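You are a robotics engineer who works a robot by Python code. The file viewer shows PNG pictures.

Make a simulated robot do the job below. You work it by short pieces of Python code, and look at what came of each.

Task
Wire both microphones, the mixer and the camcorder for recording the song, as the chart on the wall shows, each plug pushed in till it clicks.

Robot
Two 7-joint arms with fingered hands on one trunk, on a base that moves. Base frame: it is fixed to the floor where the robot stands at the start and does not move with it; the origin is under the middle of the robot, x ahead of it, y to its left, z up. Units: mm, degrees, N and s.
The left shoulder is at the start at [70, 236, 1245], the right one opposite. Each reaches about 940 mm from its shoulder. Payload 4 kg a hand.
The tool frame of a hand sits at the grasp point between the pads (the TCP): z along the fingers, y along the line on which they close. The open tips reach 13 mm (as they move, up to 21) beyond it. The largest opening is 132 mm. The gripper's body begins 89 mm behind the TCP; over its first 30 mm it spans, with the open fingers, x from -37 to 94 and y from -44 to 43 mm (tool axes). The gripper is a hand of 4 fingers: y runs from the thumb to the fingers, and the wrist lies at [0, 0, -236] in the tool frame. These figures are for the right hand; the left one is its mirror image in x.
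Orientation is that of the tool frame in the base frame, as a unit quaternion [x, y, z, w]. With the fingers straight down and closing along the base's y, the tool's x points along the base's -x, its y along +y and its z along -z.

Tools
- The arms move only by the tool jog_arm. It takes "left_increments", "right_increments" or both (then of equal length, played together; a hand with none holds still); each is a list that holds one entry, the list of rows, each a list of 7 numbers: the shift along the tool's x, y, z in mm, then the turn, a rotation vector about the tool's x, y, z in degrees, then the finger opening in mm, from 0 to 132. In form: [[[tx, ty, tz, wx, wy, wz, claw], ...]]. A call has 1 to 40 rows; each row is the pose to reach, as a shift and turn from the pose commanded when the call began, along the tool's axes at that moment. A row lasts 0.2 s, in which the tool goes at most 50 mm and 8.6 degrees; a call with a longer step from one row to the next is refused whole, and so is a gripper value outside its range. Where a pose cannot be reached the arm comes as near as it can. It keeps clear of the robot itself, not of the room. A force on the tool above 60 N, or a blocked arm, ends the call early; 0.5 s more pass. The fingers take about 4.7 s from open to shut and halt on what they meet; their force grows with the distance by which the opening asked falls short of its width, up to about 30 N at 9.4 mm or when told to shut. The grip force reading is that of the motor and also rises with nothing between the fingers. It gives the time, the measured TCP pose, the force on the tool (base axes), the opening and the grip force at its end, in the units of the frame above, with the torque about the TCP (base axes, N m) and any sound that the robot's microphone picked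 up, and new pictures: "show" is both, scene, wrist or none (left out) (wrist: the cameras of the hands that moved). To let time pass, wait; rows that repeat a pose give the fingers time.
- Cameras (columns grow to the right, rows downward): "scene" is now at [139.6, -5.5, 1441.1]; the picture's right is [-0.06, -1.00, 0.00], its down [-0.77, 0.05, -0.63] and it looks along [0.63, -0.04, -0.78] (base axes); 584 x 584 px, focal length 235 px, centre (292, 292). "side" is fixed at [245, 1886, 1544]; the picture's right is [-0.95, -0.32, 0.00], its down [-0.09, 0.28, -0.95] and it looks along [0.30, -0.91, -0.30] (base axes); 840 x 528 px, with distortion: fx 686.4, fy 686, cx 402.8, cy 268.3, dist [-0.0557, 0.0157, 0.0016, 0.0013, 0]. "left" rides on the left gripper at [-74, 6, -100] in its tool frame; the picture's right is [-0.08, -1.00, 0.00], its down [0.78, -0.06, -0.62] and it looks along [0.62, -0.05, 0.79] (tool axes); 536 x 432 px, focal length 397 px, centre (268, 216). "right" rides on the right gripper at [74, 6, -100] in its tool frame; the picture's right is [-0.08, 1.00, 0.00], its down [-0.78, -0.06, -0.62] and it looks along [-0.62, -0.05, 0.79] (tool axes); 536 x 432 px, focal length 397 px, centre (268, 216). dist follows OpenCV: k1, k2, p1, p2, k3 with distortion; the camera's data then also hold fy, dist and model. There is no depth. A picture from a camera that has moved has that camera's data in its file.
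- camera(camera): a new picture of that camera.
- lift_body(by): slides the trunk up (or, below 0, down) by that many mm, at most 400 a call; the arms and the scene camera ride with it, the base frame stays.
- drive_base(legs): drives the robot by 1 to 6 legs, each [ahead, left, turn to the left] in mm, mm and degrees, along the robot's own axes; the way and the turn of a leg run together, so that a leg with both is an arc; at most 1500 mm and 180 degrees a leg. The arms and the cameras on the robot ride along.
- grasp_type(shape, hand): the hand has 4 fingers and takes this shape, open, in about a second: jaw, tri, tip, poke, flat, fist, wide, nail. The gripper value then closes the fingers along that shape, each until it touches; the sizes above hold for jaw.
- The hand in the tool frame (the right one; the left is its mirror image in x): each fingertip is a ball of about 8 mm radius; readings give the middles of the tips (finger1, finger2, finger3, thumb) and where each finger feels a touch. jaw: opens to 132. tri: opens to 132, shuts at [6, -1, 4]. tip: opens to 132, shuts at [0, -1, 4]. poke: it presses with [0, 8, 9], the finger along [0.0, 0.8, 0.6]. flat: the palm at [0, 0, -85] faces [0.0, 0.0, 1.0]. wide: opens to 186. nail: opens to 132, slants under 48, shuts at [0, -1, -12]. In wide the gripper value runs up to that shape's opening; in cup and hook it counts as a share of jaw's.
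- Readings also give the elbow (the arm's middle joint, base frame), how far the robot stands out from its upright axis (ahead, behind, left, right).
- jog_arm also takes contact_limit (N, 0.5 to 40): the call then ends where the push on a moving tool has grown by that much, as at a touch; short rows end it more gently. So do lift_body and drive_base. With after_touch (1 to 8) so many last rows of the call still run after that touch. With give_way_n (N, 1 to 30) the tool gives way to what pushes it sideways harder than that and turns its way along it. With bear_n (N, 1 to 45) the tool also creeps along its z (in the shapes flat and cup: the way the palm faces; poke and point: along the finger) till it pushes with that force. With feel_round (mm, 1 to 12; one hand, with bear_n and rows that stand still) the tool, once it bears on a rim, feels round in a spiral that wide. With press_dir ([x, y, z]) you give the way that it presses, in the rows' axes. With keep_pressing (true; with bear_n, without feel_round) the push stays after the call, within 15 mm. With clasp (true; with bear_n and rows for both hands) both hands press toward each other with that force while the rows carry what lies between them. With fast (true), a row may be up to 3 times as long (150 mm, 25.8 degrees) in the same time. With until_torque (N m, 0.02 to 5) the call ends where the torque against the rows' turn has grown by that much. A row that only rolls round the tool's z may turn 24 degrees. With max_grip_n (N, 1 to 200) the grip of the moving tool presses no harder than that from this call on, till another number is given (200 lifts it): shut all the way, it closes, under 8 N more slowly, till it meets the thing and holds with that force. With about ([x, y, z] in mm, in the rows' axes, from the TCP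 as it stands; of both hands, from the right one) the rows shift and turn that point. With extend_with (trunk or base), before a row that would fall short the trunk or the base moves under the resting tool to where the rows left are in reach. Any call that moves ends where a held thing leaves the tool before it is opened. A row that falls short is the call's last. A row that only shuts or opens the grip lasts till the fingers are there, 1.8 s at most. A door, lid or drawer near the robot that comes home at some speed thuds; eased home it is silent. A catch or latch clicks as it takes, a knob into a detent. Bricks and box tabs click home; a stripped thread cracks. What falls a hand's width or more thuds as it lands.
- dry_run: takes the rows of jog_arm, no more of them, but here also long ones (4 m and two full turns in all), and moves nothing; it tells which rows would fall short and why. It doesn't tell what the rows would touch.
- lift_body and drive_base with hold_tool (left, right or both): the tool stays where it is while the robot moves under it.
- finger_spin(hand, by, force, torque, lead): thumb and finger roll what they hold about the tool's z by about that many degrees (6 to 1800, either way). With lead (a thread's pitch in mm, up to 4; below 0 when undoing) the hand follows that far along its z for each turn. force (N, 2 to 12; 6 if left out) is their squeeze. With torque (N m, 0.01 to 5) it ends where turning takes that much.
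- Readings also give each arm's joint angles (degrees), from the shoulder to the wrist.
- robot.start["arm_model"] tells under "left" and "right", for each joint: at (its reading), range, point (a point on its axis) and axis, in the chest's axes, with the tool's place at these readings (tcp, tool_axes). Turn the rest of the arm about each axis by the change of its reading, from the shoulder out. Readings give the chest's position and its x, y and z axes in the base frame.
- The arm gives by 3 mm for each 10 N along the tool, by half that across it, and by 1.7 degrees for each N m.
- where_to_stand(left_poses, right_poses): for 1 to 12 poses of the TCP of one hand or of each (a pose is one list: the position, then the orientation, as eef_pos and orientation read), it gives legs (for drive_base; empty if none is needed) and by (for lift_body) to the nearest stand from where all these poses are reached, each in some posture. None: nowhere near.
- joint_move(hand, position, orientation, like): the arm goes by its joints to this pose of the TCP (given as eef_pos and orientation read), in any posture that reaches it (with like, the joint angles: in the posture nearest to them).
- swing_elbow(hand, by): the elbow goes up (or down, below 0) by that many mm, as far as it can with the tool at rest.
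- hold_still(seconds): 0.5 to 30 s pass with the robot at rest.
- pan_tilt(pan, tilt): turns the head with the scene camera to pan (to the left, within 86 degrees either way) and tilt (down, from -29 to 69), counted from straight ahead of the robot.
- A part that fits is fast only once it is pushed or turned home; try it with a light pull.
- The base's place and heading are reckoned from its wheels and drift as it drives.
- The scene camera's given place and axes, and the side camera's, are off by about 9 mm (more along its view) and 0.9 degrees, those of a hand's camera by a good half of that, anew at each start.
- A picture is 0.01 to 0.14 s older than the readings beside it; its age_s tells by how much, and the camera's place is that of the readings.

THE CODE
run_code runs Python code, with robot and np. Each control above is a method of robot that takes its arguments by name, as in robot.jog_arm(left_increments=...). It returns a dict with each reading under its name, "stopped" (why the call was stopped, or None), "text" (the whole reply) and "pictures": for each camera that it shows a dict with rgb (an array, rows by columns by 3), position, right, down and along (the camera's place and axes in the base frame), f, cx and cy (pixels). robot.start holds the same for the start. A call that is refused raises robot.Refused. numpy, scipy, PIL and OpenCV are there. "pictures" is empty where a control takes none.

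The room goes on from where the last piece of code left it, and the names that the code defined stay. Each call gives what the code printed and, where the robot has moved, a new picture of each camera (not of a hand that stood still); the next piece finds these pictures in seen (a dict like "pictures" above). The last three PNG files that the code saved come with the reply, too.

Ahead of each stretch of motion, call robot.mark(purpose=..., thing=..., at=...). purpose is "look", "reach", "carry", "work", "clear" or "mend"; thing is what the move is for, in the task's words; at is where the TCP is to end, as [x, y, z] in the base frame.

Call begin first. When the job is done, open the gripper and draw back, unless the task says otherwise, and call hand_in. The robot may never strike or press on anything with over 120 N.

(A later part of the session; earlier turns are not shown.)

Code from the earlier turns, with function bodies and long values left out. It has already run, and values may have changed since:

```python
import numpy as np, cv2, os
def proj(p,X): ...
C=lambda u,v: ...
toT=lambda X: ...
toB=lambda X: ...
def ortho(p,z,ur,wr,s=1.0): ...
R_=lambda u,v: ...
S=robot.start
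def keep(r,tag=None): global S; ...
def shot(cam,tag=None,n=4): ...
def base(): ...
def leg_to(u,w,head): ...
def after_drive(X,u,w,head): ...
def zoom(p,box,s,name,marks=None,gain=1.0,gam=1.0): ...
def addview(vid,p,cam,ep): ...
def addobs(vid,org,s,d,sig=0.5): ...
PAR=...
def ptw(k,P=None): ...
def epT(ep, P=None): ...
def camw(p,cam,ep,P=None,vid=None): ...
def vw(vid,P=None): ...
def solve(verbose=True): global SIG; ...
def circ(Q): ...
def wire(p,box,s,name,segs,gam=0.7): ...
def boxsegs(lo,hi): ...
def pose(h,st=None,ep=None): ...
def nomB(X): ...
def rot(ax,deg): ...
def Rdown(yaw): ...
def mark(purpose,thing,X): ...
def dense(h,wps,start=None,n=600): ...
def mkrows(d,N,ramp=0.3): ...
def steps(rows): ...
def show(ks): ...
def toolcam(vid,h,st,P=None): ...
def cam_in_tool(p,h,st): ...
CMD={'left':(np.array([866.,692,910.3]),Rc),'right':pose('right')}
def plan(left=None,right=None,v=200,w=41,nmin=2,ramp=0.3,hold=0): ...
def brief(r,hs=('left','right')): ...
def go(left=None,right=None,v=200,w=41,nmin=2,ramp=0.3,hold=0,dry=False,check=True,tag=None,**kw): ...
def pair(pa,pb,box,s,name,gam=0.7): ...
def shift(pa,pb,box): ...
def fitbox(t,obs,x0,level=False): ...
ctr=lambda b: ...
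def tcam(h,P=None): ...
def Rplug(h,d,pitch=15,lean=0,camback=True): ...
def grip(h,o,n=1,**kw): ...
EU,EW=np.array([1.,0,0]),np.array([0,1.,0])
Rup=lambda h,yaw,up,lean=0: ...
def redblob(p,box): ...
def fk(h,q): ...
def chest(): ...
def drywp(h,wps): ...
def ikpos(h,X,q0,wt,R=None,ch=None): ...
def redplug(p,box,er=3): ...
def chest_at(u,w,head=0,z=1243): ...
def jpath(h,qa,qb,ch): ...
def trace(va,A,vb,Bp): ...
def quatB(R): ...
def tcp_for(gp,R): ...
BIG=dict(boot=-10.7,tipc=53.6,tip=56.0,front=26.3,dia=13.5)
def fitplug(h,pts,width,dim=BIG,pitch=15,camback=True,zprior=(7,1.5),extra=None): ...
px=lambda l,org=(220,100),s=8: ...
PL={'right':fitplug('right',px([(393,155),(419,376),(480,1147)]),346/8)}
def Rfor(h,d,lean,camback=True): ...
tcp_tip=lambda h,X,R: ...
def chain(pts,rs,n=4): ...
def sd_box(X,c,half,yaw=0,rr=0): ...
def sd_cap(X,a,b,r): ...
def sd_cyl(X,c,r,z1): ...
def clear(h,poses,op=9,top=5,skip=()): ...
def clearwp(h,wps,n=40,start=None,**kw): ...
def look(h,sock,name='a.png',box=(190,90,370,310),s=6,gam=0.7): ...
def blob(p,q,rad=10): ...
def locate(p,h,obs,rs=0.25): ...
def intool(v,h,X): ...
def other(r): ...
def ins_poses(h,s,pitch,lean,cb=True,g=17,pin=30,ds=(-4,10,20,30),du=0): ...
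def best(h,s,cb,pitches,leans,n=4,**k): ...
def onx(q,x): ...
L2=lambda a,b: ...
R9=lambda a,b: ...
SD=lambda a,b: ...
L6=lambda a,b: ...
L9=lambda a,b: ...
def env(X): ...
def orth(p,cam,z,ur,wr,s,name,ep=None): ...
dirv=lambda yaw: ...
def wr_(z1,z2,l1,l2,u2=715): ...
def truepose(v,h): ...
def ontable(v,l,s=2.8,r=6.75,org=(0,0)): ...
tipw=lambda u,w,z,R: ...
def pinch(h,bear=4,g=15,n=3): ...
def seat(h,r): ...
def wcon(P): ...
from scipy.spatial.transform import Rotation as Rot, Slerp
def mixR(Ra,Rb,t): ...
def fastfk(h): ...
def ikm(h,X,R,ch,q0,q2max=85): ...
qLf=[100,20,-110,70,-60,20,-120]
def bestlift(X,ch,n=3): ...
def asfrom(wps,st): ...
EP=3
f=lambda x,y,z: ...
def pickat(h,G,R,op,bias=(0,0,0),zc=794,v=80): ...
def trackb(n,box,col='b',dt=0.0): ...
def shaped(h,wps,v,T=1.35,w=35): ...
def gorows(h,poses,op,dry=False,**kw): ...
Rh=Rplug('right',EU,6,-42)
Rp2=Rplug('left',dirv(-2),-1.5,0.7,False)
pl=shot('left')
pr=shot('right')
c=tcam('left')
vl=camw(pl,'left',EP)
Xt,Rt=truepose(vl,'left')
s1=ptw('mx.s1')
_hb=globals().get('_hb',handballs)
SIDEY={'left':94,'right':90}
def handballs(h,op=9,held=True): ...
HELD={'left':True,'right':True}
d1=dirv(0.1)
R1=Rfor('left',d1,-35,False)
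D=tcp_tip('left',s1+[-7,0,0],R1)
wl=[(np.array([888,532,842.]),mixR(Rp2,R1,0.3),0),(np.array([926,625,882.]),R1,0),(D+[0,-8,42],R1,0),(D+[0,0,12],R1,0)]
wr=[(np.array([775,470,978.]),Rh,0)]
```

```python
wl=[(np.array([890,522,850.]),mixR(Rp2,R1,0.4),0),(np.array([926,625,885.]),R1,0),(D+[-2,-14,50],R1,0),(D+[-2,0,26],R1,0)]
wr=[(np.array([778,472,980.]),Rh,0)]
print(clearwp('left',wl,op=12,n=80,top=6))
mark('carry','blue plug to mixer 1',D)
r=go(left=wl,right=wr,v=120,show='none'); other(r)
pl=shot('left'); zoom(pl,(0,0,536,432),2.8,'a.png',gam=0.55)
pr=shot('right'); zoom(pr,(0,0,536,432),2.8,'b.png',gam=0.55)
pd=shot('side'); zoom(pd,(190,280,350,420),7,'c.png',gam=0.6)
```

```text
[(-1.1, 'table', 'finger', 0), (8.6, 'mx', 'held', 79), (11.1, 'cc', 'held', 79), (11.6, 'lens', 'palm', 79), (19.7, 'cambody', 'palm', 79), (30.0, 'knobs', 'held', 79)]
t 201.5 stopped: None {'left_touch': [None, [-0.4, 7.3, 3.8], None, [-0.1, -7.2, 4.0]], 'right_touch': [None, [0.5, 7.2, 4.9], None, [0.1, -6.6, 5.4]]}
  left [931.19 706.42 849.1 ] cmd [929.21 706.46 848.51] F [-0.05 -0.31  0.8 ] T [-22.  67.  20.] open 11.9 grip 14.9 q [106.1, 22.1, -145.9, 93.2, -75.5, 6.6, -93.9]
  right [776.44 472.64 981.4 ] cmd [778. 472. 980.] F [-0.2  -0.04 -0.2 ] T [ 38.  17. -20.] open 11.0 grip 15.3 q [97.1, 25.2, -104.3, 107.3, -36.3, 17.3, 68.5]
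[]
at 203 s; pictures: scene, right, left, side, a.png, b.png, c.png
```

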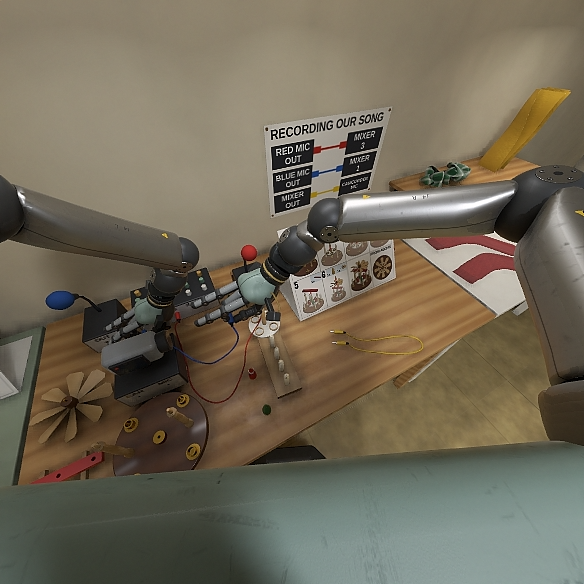

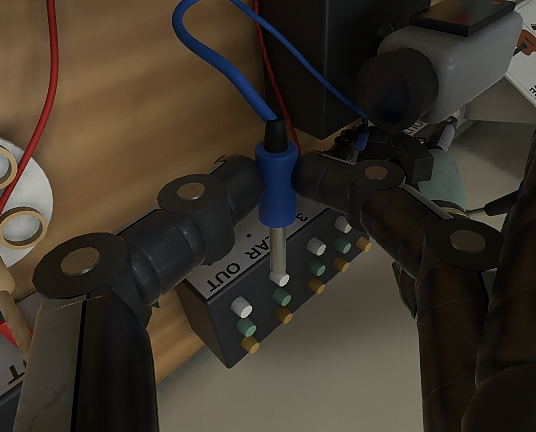

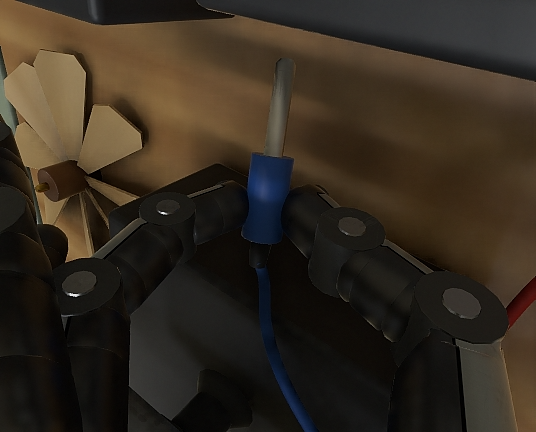

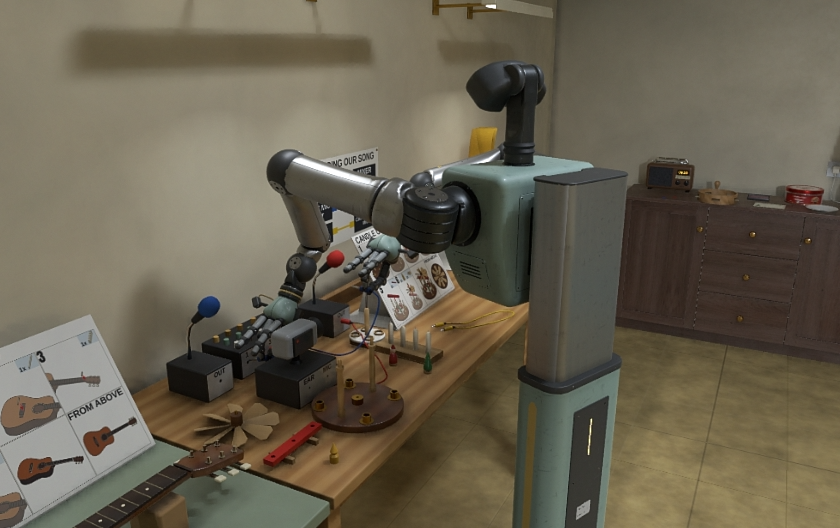

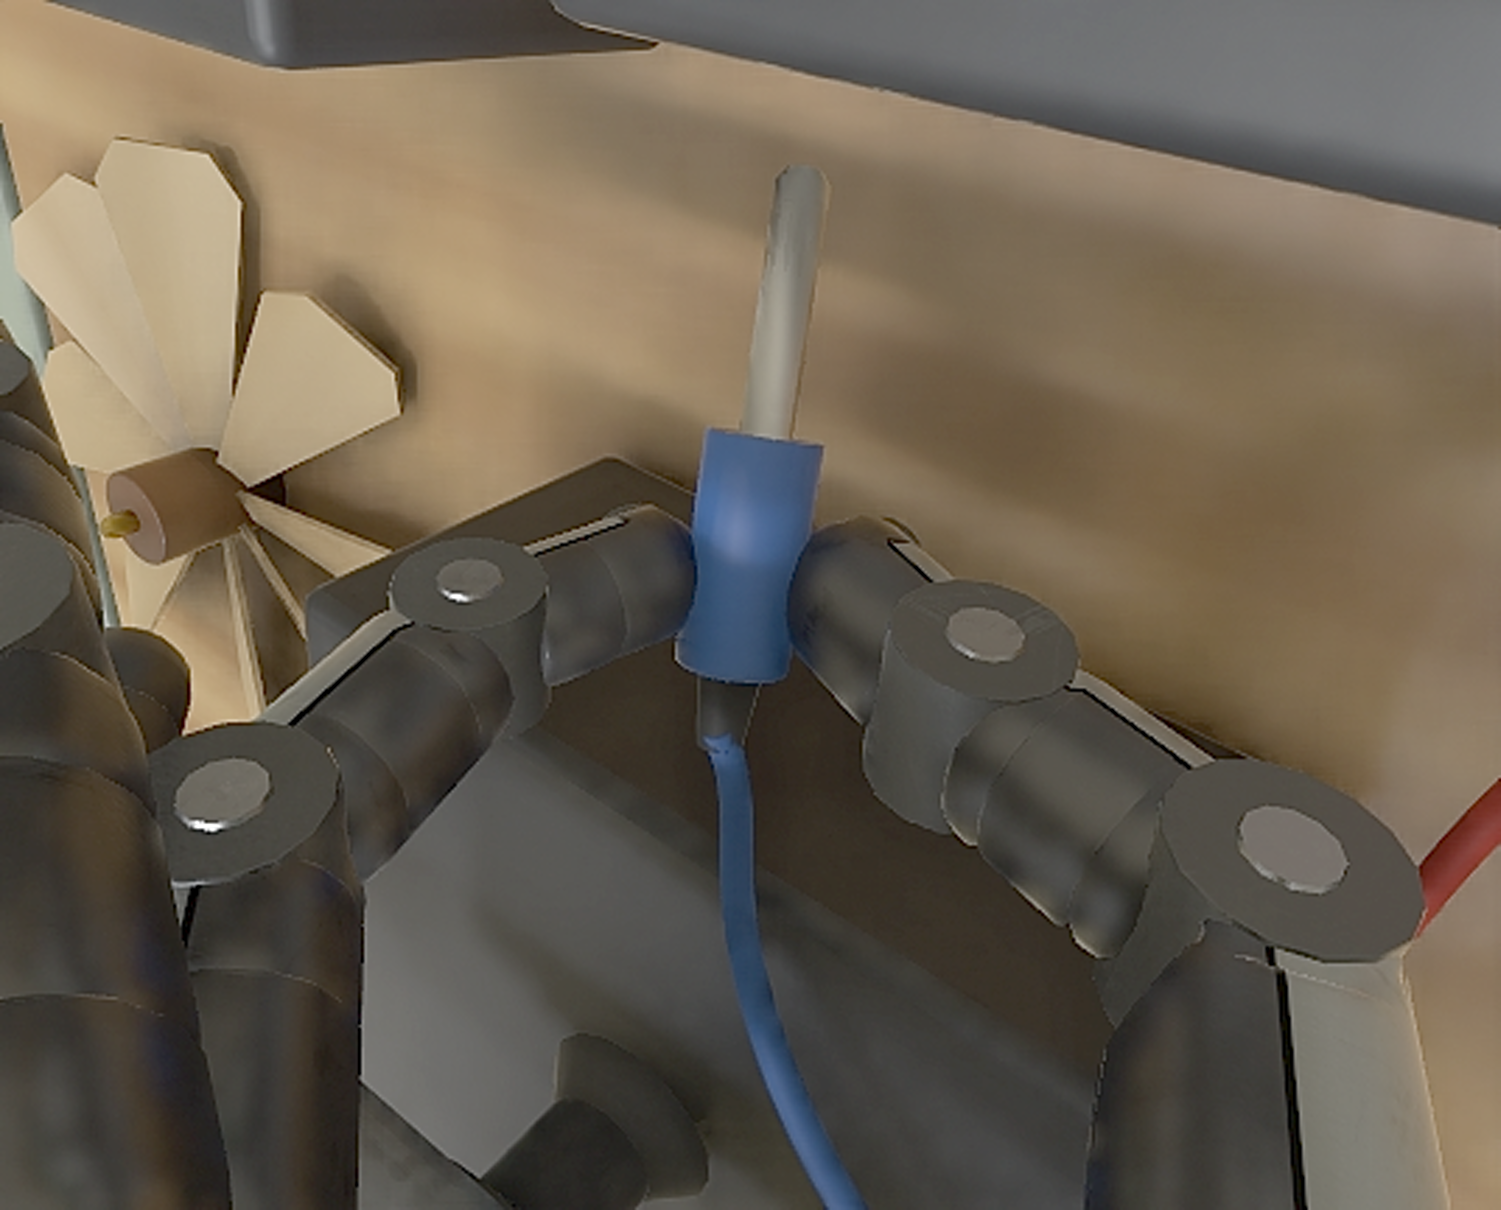

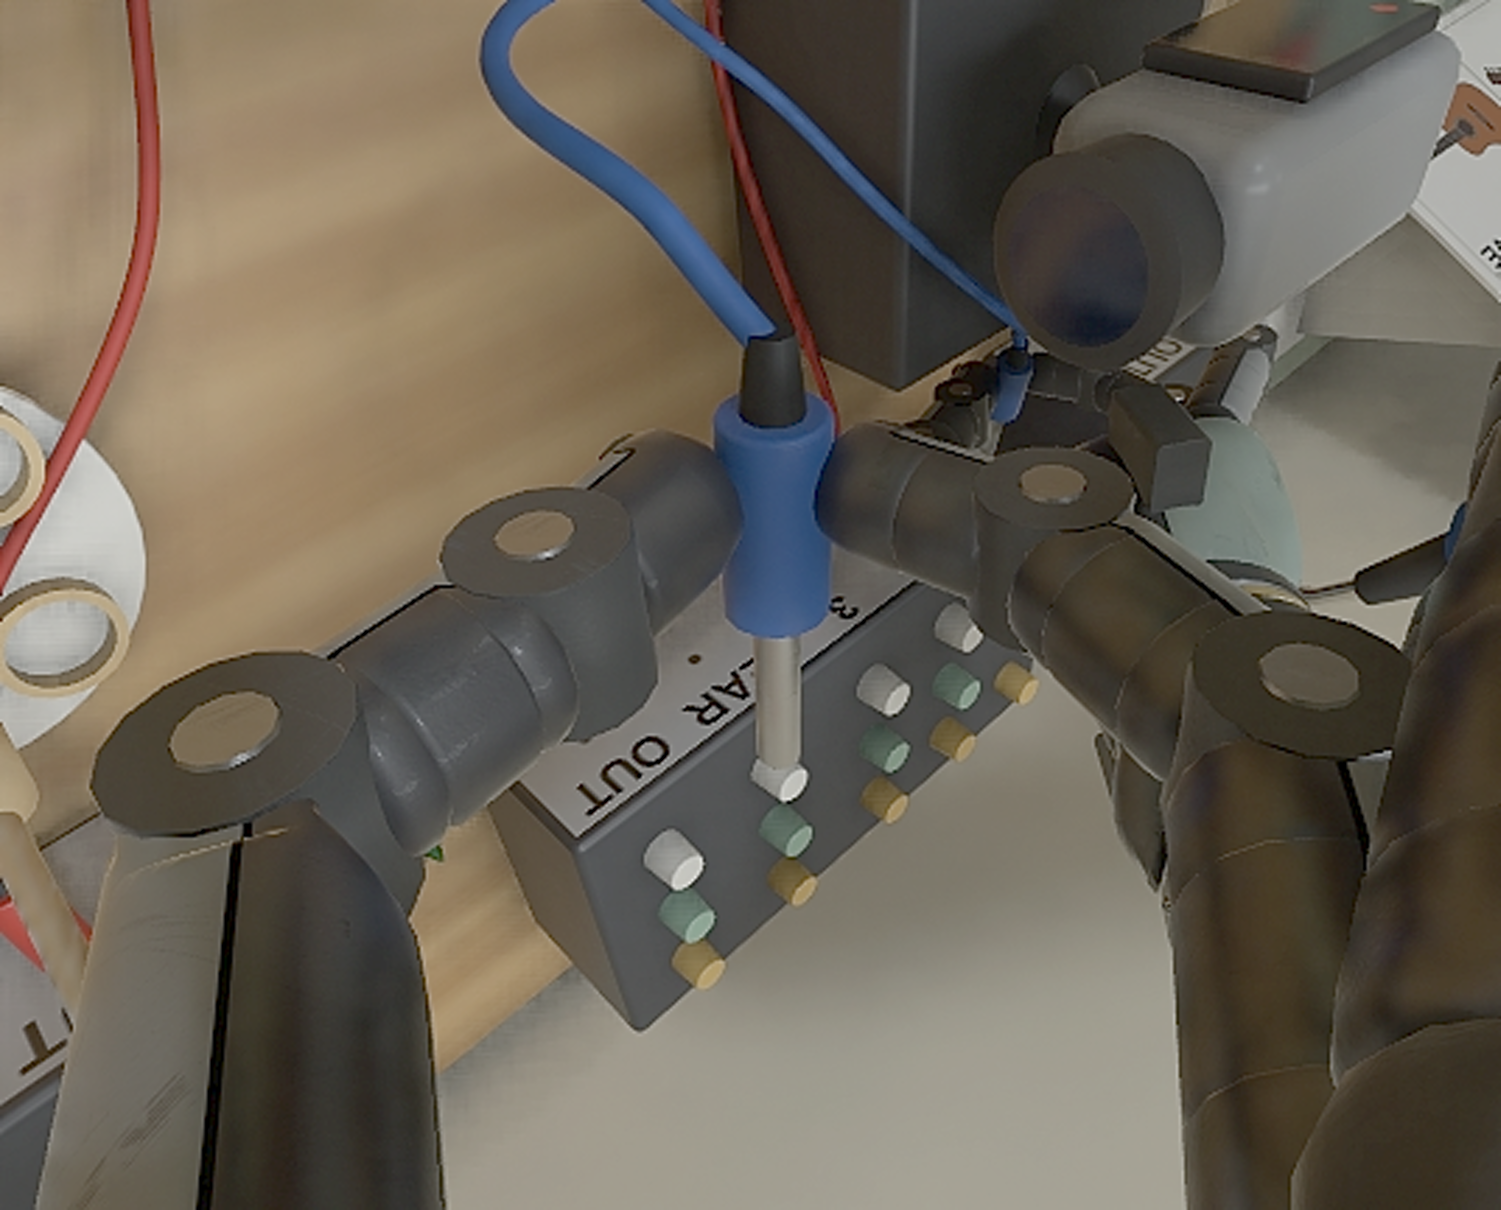

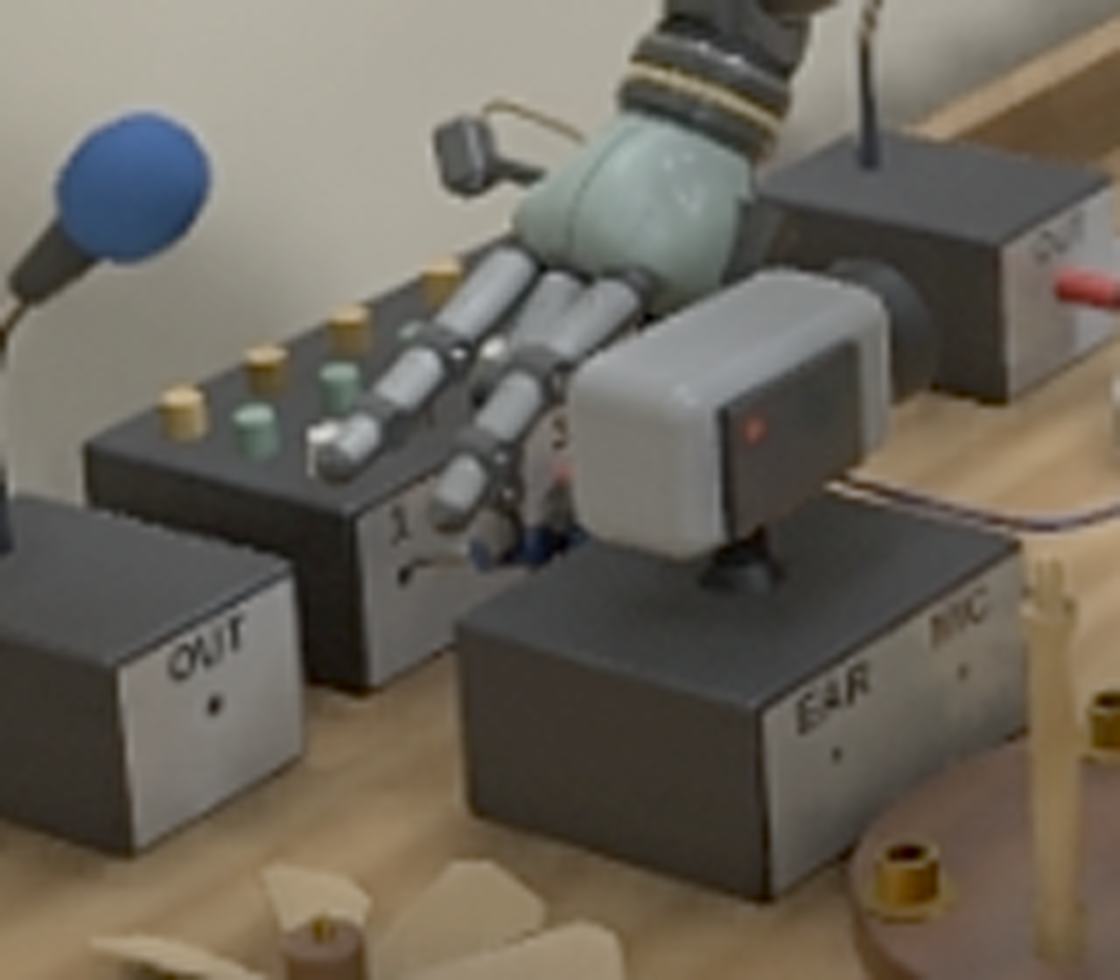

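```python
pl=shot('left'); zoom(pl,(150,40,390,300),5,'a.png',gam=0.5)
pr=shot('right'); zoom(pr,(300,70,420,180),9,'b.png',gam=0.45)
pd=shot('side'); zoom(pd,(235,335,295,380),18,'c.png',gam=0.6)
vl=camw(pl,'left',EP)
for k in['bm.FRt','bm.FRb','bm.FLb','bm.FLt','mx.FLt','mx.FLb','cc2.BLb','cc2.BLt','mx.s1']: print(k,(proj(vl,ptw(k))*2.8).round(0))
print(S['left_fingertips'],S['left_wrist_force'],S['left_torque'])
```

```text
bm.FRt [284.  80.]
bm.FRb [671.  56.]
bm.FLb [318. -25.]
bm.FLt [-91. -31.]
mx.FLt [545.  30.]
mx.FLb [905.  18.]
cc2.BLb [606. 457.]
cc2.BLt [300. 595.]
mx.s1 [940.  61.]
[[-23.1, 84.4, 2.1], [-1.1, 11.4, 4.1], [23.7, 77.0, 4.8], [-0.3, -14.4, 3.3]] [-0.1, -0.3, 0.8] [-0.01, 0.07, 0.02]
at 203 s; pictures: a.png, b.png, c.png
```

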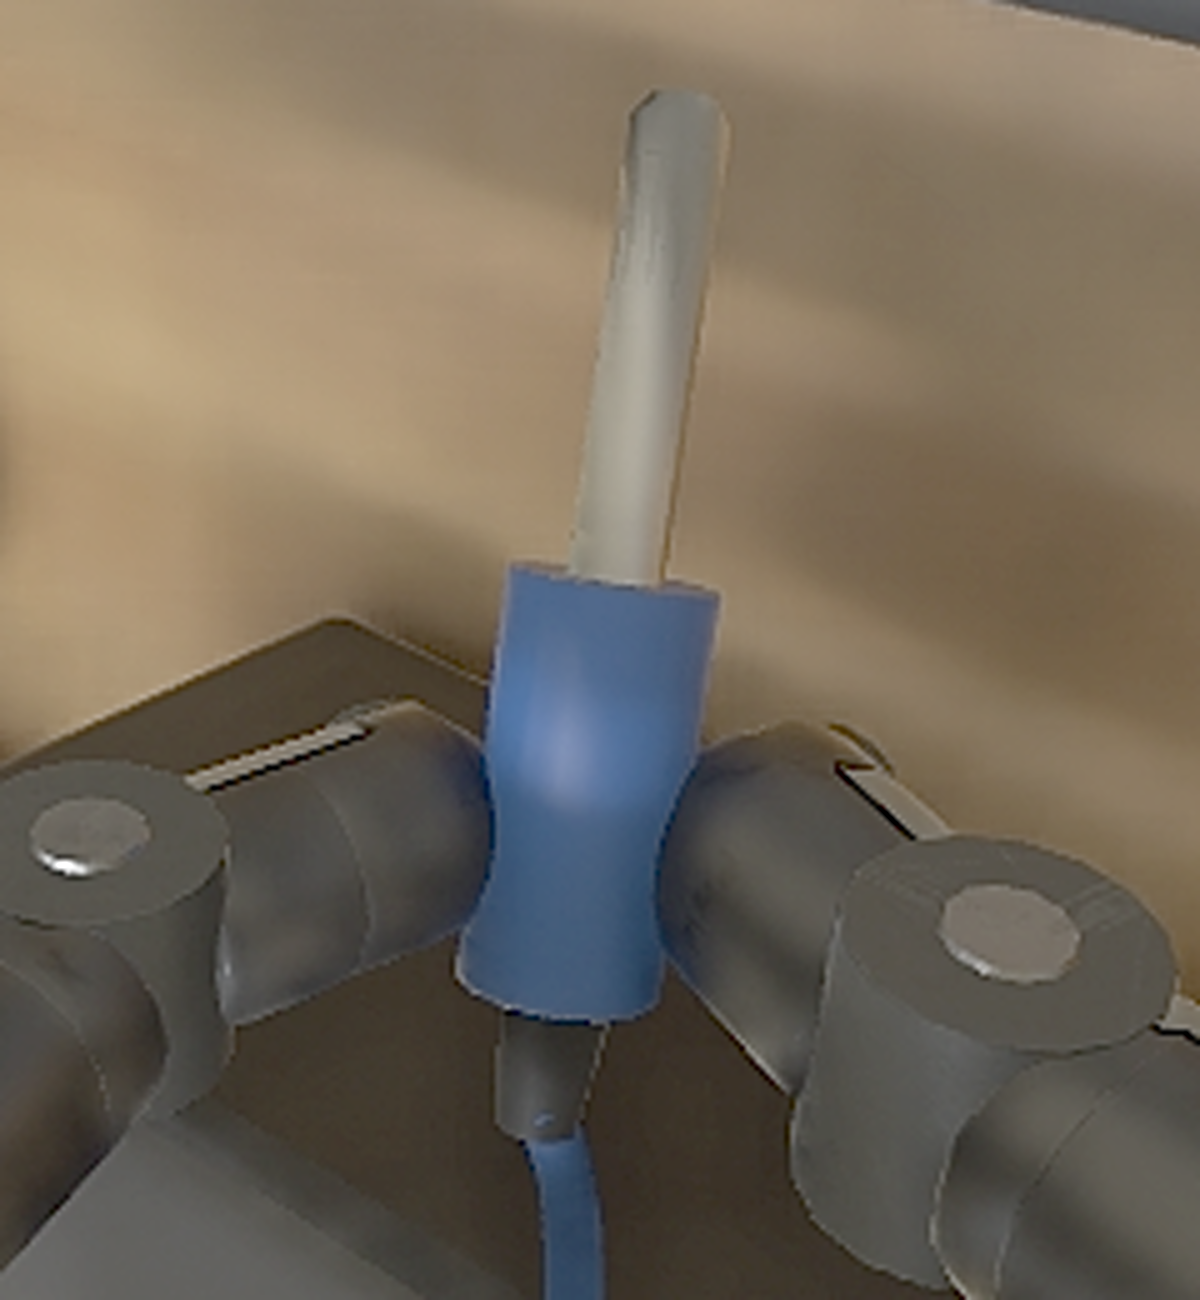

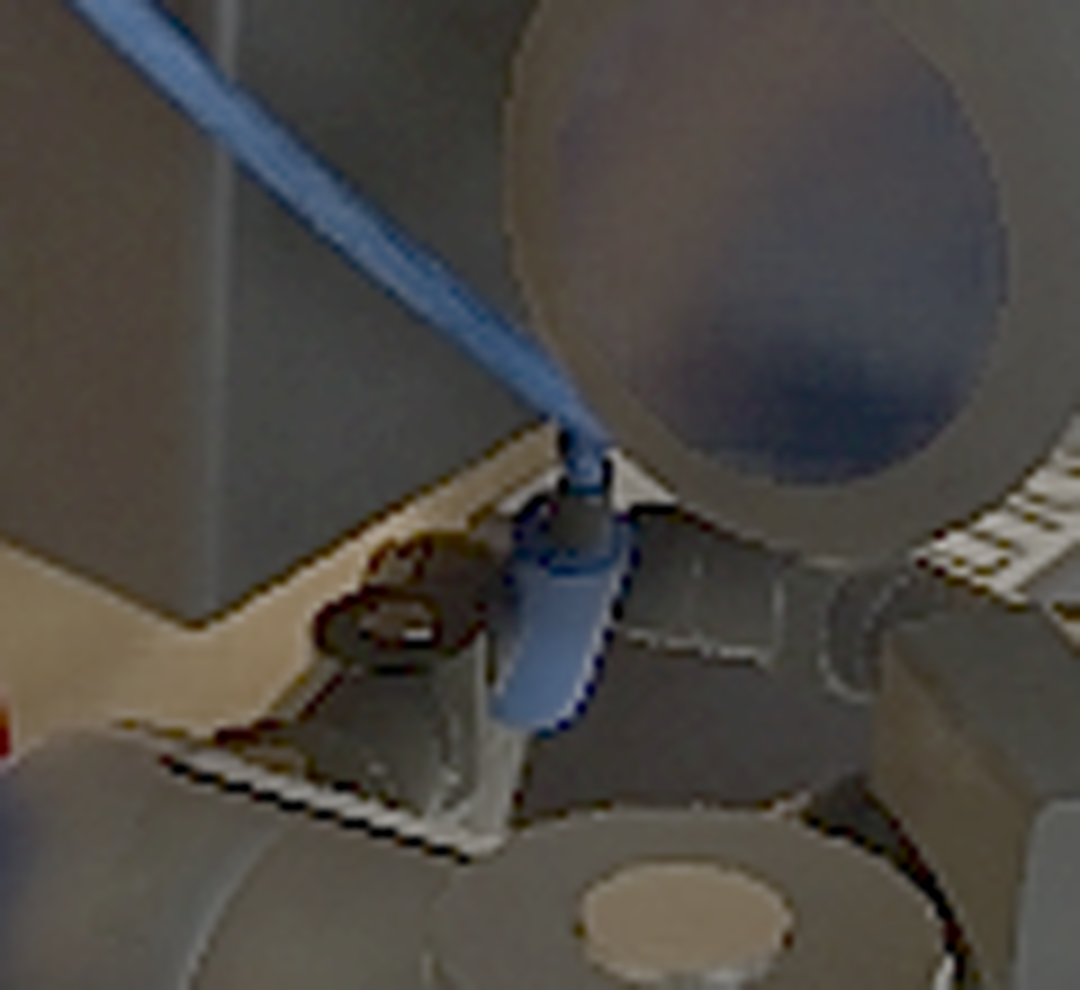

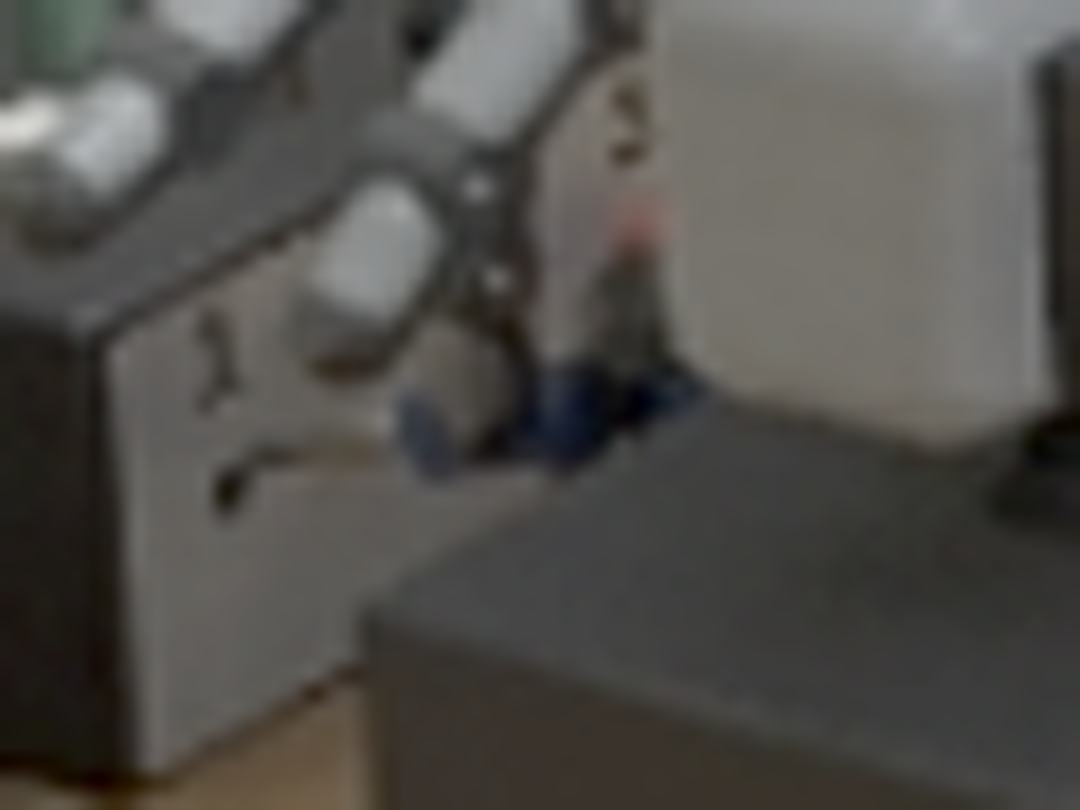

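```python
PL0=dict(PL['left'])
def pivoted(P_,deg,c=np.array([-0.6,0,3.6])):
    Q=Rot.from_rotvec([0,np.radians(deg),0]).as_matrix(); o=dict(P_)
    for k in('rear','tip','front'): o[k]=c+Q@(P_[k]-c)
    o['d']=Q@P_['d']; return o
def feats(P_,h='left',org=(150,40),s=5):
    c=tcam(h); d=P_['d']; e1=np.cross(d,[0,1,0]); e1/=np.linalg.norm(e1); e2=np.cross(d,e1); a=np.linspace(0,6.283,90)
    def ext(t,r):
        q=np.array([(proj(c,P_['rear']+t*d+r*(np.cos(x)*e1+np.sin(x)*e2))-org)*s for x in a]); return [q[:,1].min().round(),q[:,1].max().round(),(q[:,0].max()-q[:,0].min()).round()]
    return np.array([ext(-10.7,2.8),ext(0.5,6.6),ext(26.3,6.75),ext(56,1.8),ext(53,3.17)]).astype(int).tolist()
for dg in(0,15,20,25,30): print(dg,feats(pivoted(PL0,dg)))
r=robot.hold_still(seconds=1.0); print({k:v for k,v in r.items() if 'force' in k or 'torque' in k})
vs=camw(pd,'side',EP); Xt,Rt=truepose(vl,'left'); vr=camw(pr,'right',EP)
print('side hole',(proj(vs,s1)-[235,335])*18,Xt)
for dg in(15,20,25): 
    P_=pivoted(PL0,dg); print(dg,Xt+Rt@P_['tip'],(proj(vs,Xt+Rt@P_['tip'])-[235,335])*18,(proj(vs,Xt+Rt@P_['rear'])-[235,335])*18,[((proj(vr,Xt+Rt@P_[k])-[300,70])*9).round() for k in('rear','front')])
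```

```text
0 [[1063, 1113, 79], [903, 1017, 195], [562, 661, 223], [84, 101, 68], [136, 168, 119]]
15 [[1109, 1145, 82], [938, 1011, 198], [566, 609, 216], [72, 81, 62], [125, 139, 108]]
20 [[1122, 1152, 83], [949, 1006, 200], [570, 598, 213], [79, 91, 60], [128, 147, 105]]
25 [[1132, 1156, 84], [958, 1000, 201], [571, 593, 211], [91, 107, 58], [136, 162, 102]]
30 [[1141, 1159, 85], [967, 994, 202], [568, 598, 208], [108, 128, 56], [149, 181, 99]]
{'left_wrist_force': [1.4, -0.4, 0.8], 'left_mean force': [0.34, -0.22, 0.4], 'left_torque': [0.0, 0.02, 0.0], 'left_grasp_force': 14.9, 'right_wrist_force': [-0.1, -0.5, -0.1], 'right_mean force': [0.03, 0.08, 0.09], 'right_torque': [0.0, -0.02, 0.0], 'right_grasp_force': 14.6}
side hole [213.03 510.91] [930.5  706.23 848.82]
15 [976.76 715.57 836.02] [225.79 435.59] [574.79 407.76] [array([564., 552.]), array([530., 704.])]
20 [975.51 717.8  832.81] [224.01 465.05] [574.96 402.08] [array([566., 557.]), array([526., 695.])]
25 [973.93 719.94 829.69] [224.48 494.2 ] [574.7  396.48] [array([568., 563.]), array([523., 684.])]
at 204 s; pictures: scene, side
```

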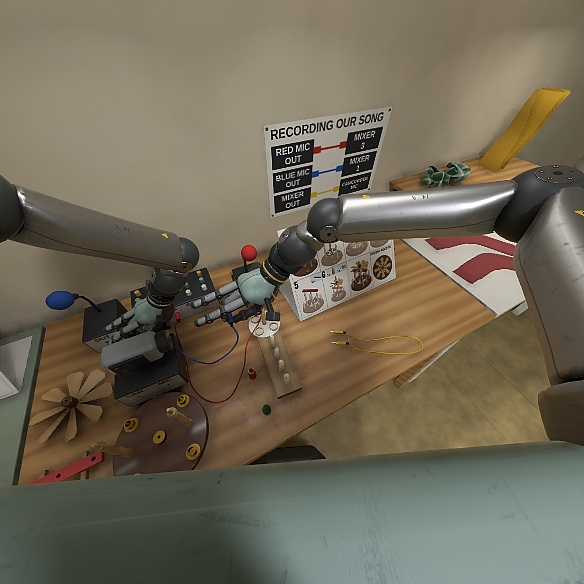

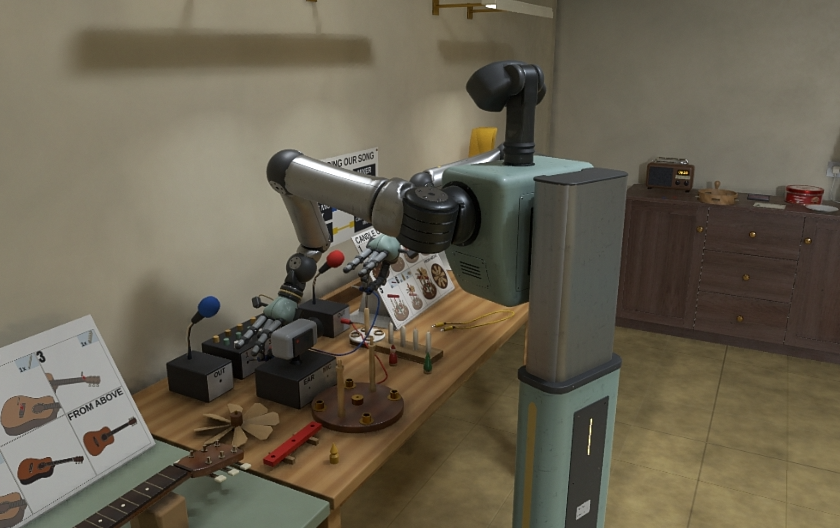

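```python
PL['left']=pivoted(PL0,23); SIDEY['left']=80
offL=CMD['left'][0]-Xt; print(offL, np.degrees(Rot.from_matrix(Rt@CMD['left'][1].T).as_rotvec()))
for ex in(0,4,7,10):
    R2=R1@Rot.from_rotvec([0,-np.radians(ex),0]).as_matrix(); d=R2@PL['left']['d']
    Xa=tcp_tip('left',s1-6.5*d,R2); Pf=pivoted(PL0,ex); Xf=[s1+[k,0,0]-R2@Pf['tip'] for k in(5,30)]
    HELD['left']=False
    print(ex,d,Xa,clear('left',[(Xa,R2)]+[(x,R2) for x in Xf],op=12,top=5),ikm('left',Xa,R2,chest(),qLf)[0])
HELD['left']=True
```

```text
[-1.3   0.23 -0.31] [0.22 0.31 0.12]
0 [ 0.92  0.22 -0.32] [935.91 694.57 839.71] [(5.1, 'bm', 'side+1', 2), (7.5, 'mx', 'thumb', 2), (9.1, 'plug mx.s3', 'thumb', 2), (14.2, 'cc', 'side-1', 1), (19.6, 'table', 'thumb', 1)] 5.5800720787101366
4 [ 0.95  0.19 -0.27] [934.34 696.58 836.77] [(6.5, 'bm', 'side+1', 2), (8.0, 'mx', 'thumb', 2), (9.1, 'plug mx.s3', 'thumb', 2), (13.1, 'lens', 'palm', 0), (13.9, 'cc', 'side-1', 1)] 5.788399783625538
7 [ 0.96  0.16 -0.23] [933.32 698.12 834.51] [(5.9, 'lens', 'palm', 0), (7.5, 'bm', 'side+1', 2), (8.0, 'mx', 'thumb', 2), (9.1, 'plug mx.s3', 'thumb', 2), (12.8, 'cambody', 'palm', 0)] 5.793372559367124
10 [ 0.97  0.13 -0.18] [932.45 699.7  832.21] [(-1.1, 'lens', 'palm', 0), (5.9, 'cambody', 'palm', 0), (8.0, 'mx', 'thumb', 2), (8.6, 'bm', 'side+1', 2), (9.1, 'plug mx.s3', 'thumb', 2)] 5.675088340488298
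at 204 s; pictures: none, as the robot has not moved
```

```python
R2=R1@Rot.from_rotvec([0,-np.radians(5),0]).as_matrix(); d=R2@PL['left']['d']
Xa=tcp_tip('left',s1-6*d,R2)
mark('mend','blue plug at mixer 1',Xa)
Rh2=Rplug('right',dirv(4),13,-42)
r=go(right=[(np.array([783,478,982.]),Rh2,0)],v=60,w=20,show='none')
r=go(left=[(Xa+offL,R2,0)],v=18,ramp=0.5,max_grip_n=30,show='none'); other(r); seat('left',r)
def tripl():
    global pl,pr,pd,vl,vr,vs
    pl=shot('left'); zoom(pl,(130,0,400,290),5,'a.png',gam=0.5)
    pr=shot('right',n=8); vr=camw(pr,'right',EP); q=proj(vr,s1).round().astype(int); box=(q[0]-35,q[1]-55,q[0]+45,q[1]+25); zoom(pr,box,14,'b.png',gam=0.45); print('right box',box,(proj(vr,s1)-box[:2])*14)
    pd=shot('side',n=8); zoom(pd,(235,335,295,380),18,'c.png',gam=0.6); vl=camw(pl,'left',EP); vs=camw(pd,'side',EP)
tripl()
```

```text
t 204.4 stopped: None {'left_touch': [None, [0.3, 6.8, 4.5], None, [-0.4, -6.9, 3.2]], 'right_touch': [None, [-0.7, 7.1, 4.6], None, [1.0, -7.4, 4.9]]}
  right [783.08 478.49 982.5 ] cmd [783. 478. 982.] F [ 0.02 -0.1   0.2 ] T [-38. -17.  10.] open 11.0 grip 15.3 q [96.5, 26.0, -104.1, 110.0, -34.2, 11.3, 66.6]
t 206.5 stopped: None {'left_touch': [None, [0.4, 7.3, 3.9], None, [0.4, -6.8, 2.7]], 'right_touch': [None, [-0.1, 6.7, 5.3], None, [0.2, -7.1, 5.3]]}
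  left [933.25 698.15 835.2 ] cmd [933.16 697.41 835.58] F [1.03 1.61 0.  ] T [ 20.   4. -10.] open 11.7 grip 30.2 q [104.5, 20.6, -146.0, 94.9, -74.4, 0.9, -89.8]
[]
  tips [-1.1 11.4  4.1] [  0.  -12.7   1.7] apart 24.2 angles [-3, 10]
right box (np.int64(289), np.int64(92), np.int64(369), np.int64(172)) [495.61 771.71]
at 207 s; pictures: scene, right, left, side, a.png, b.png, c.png
```

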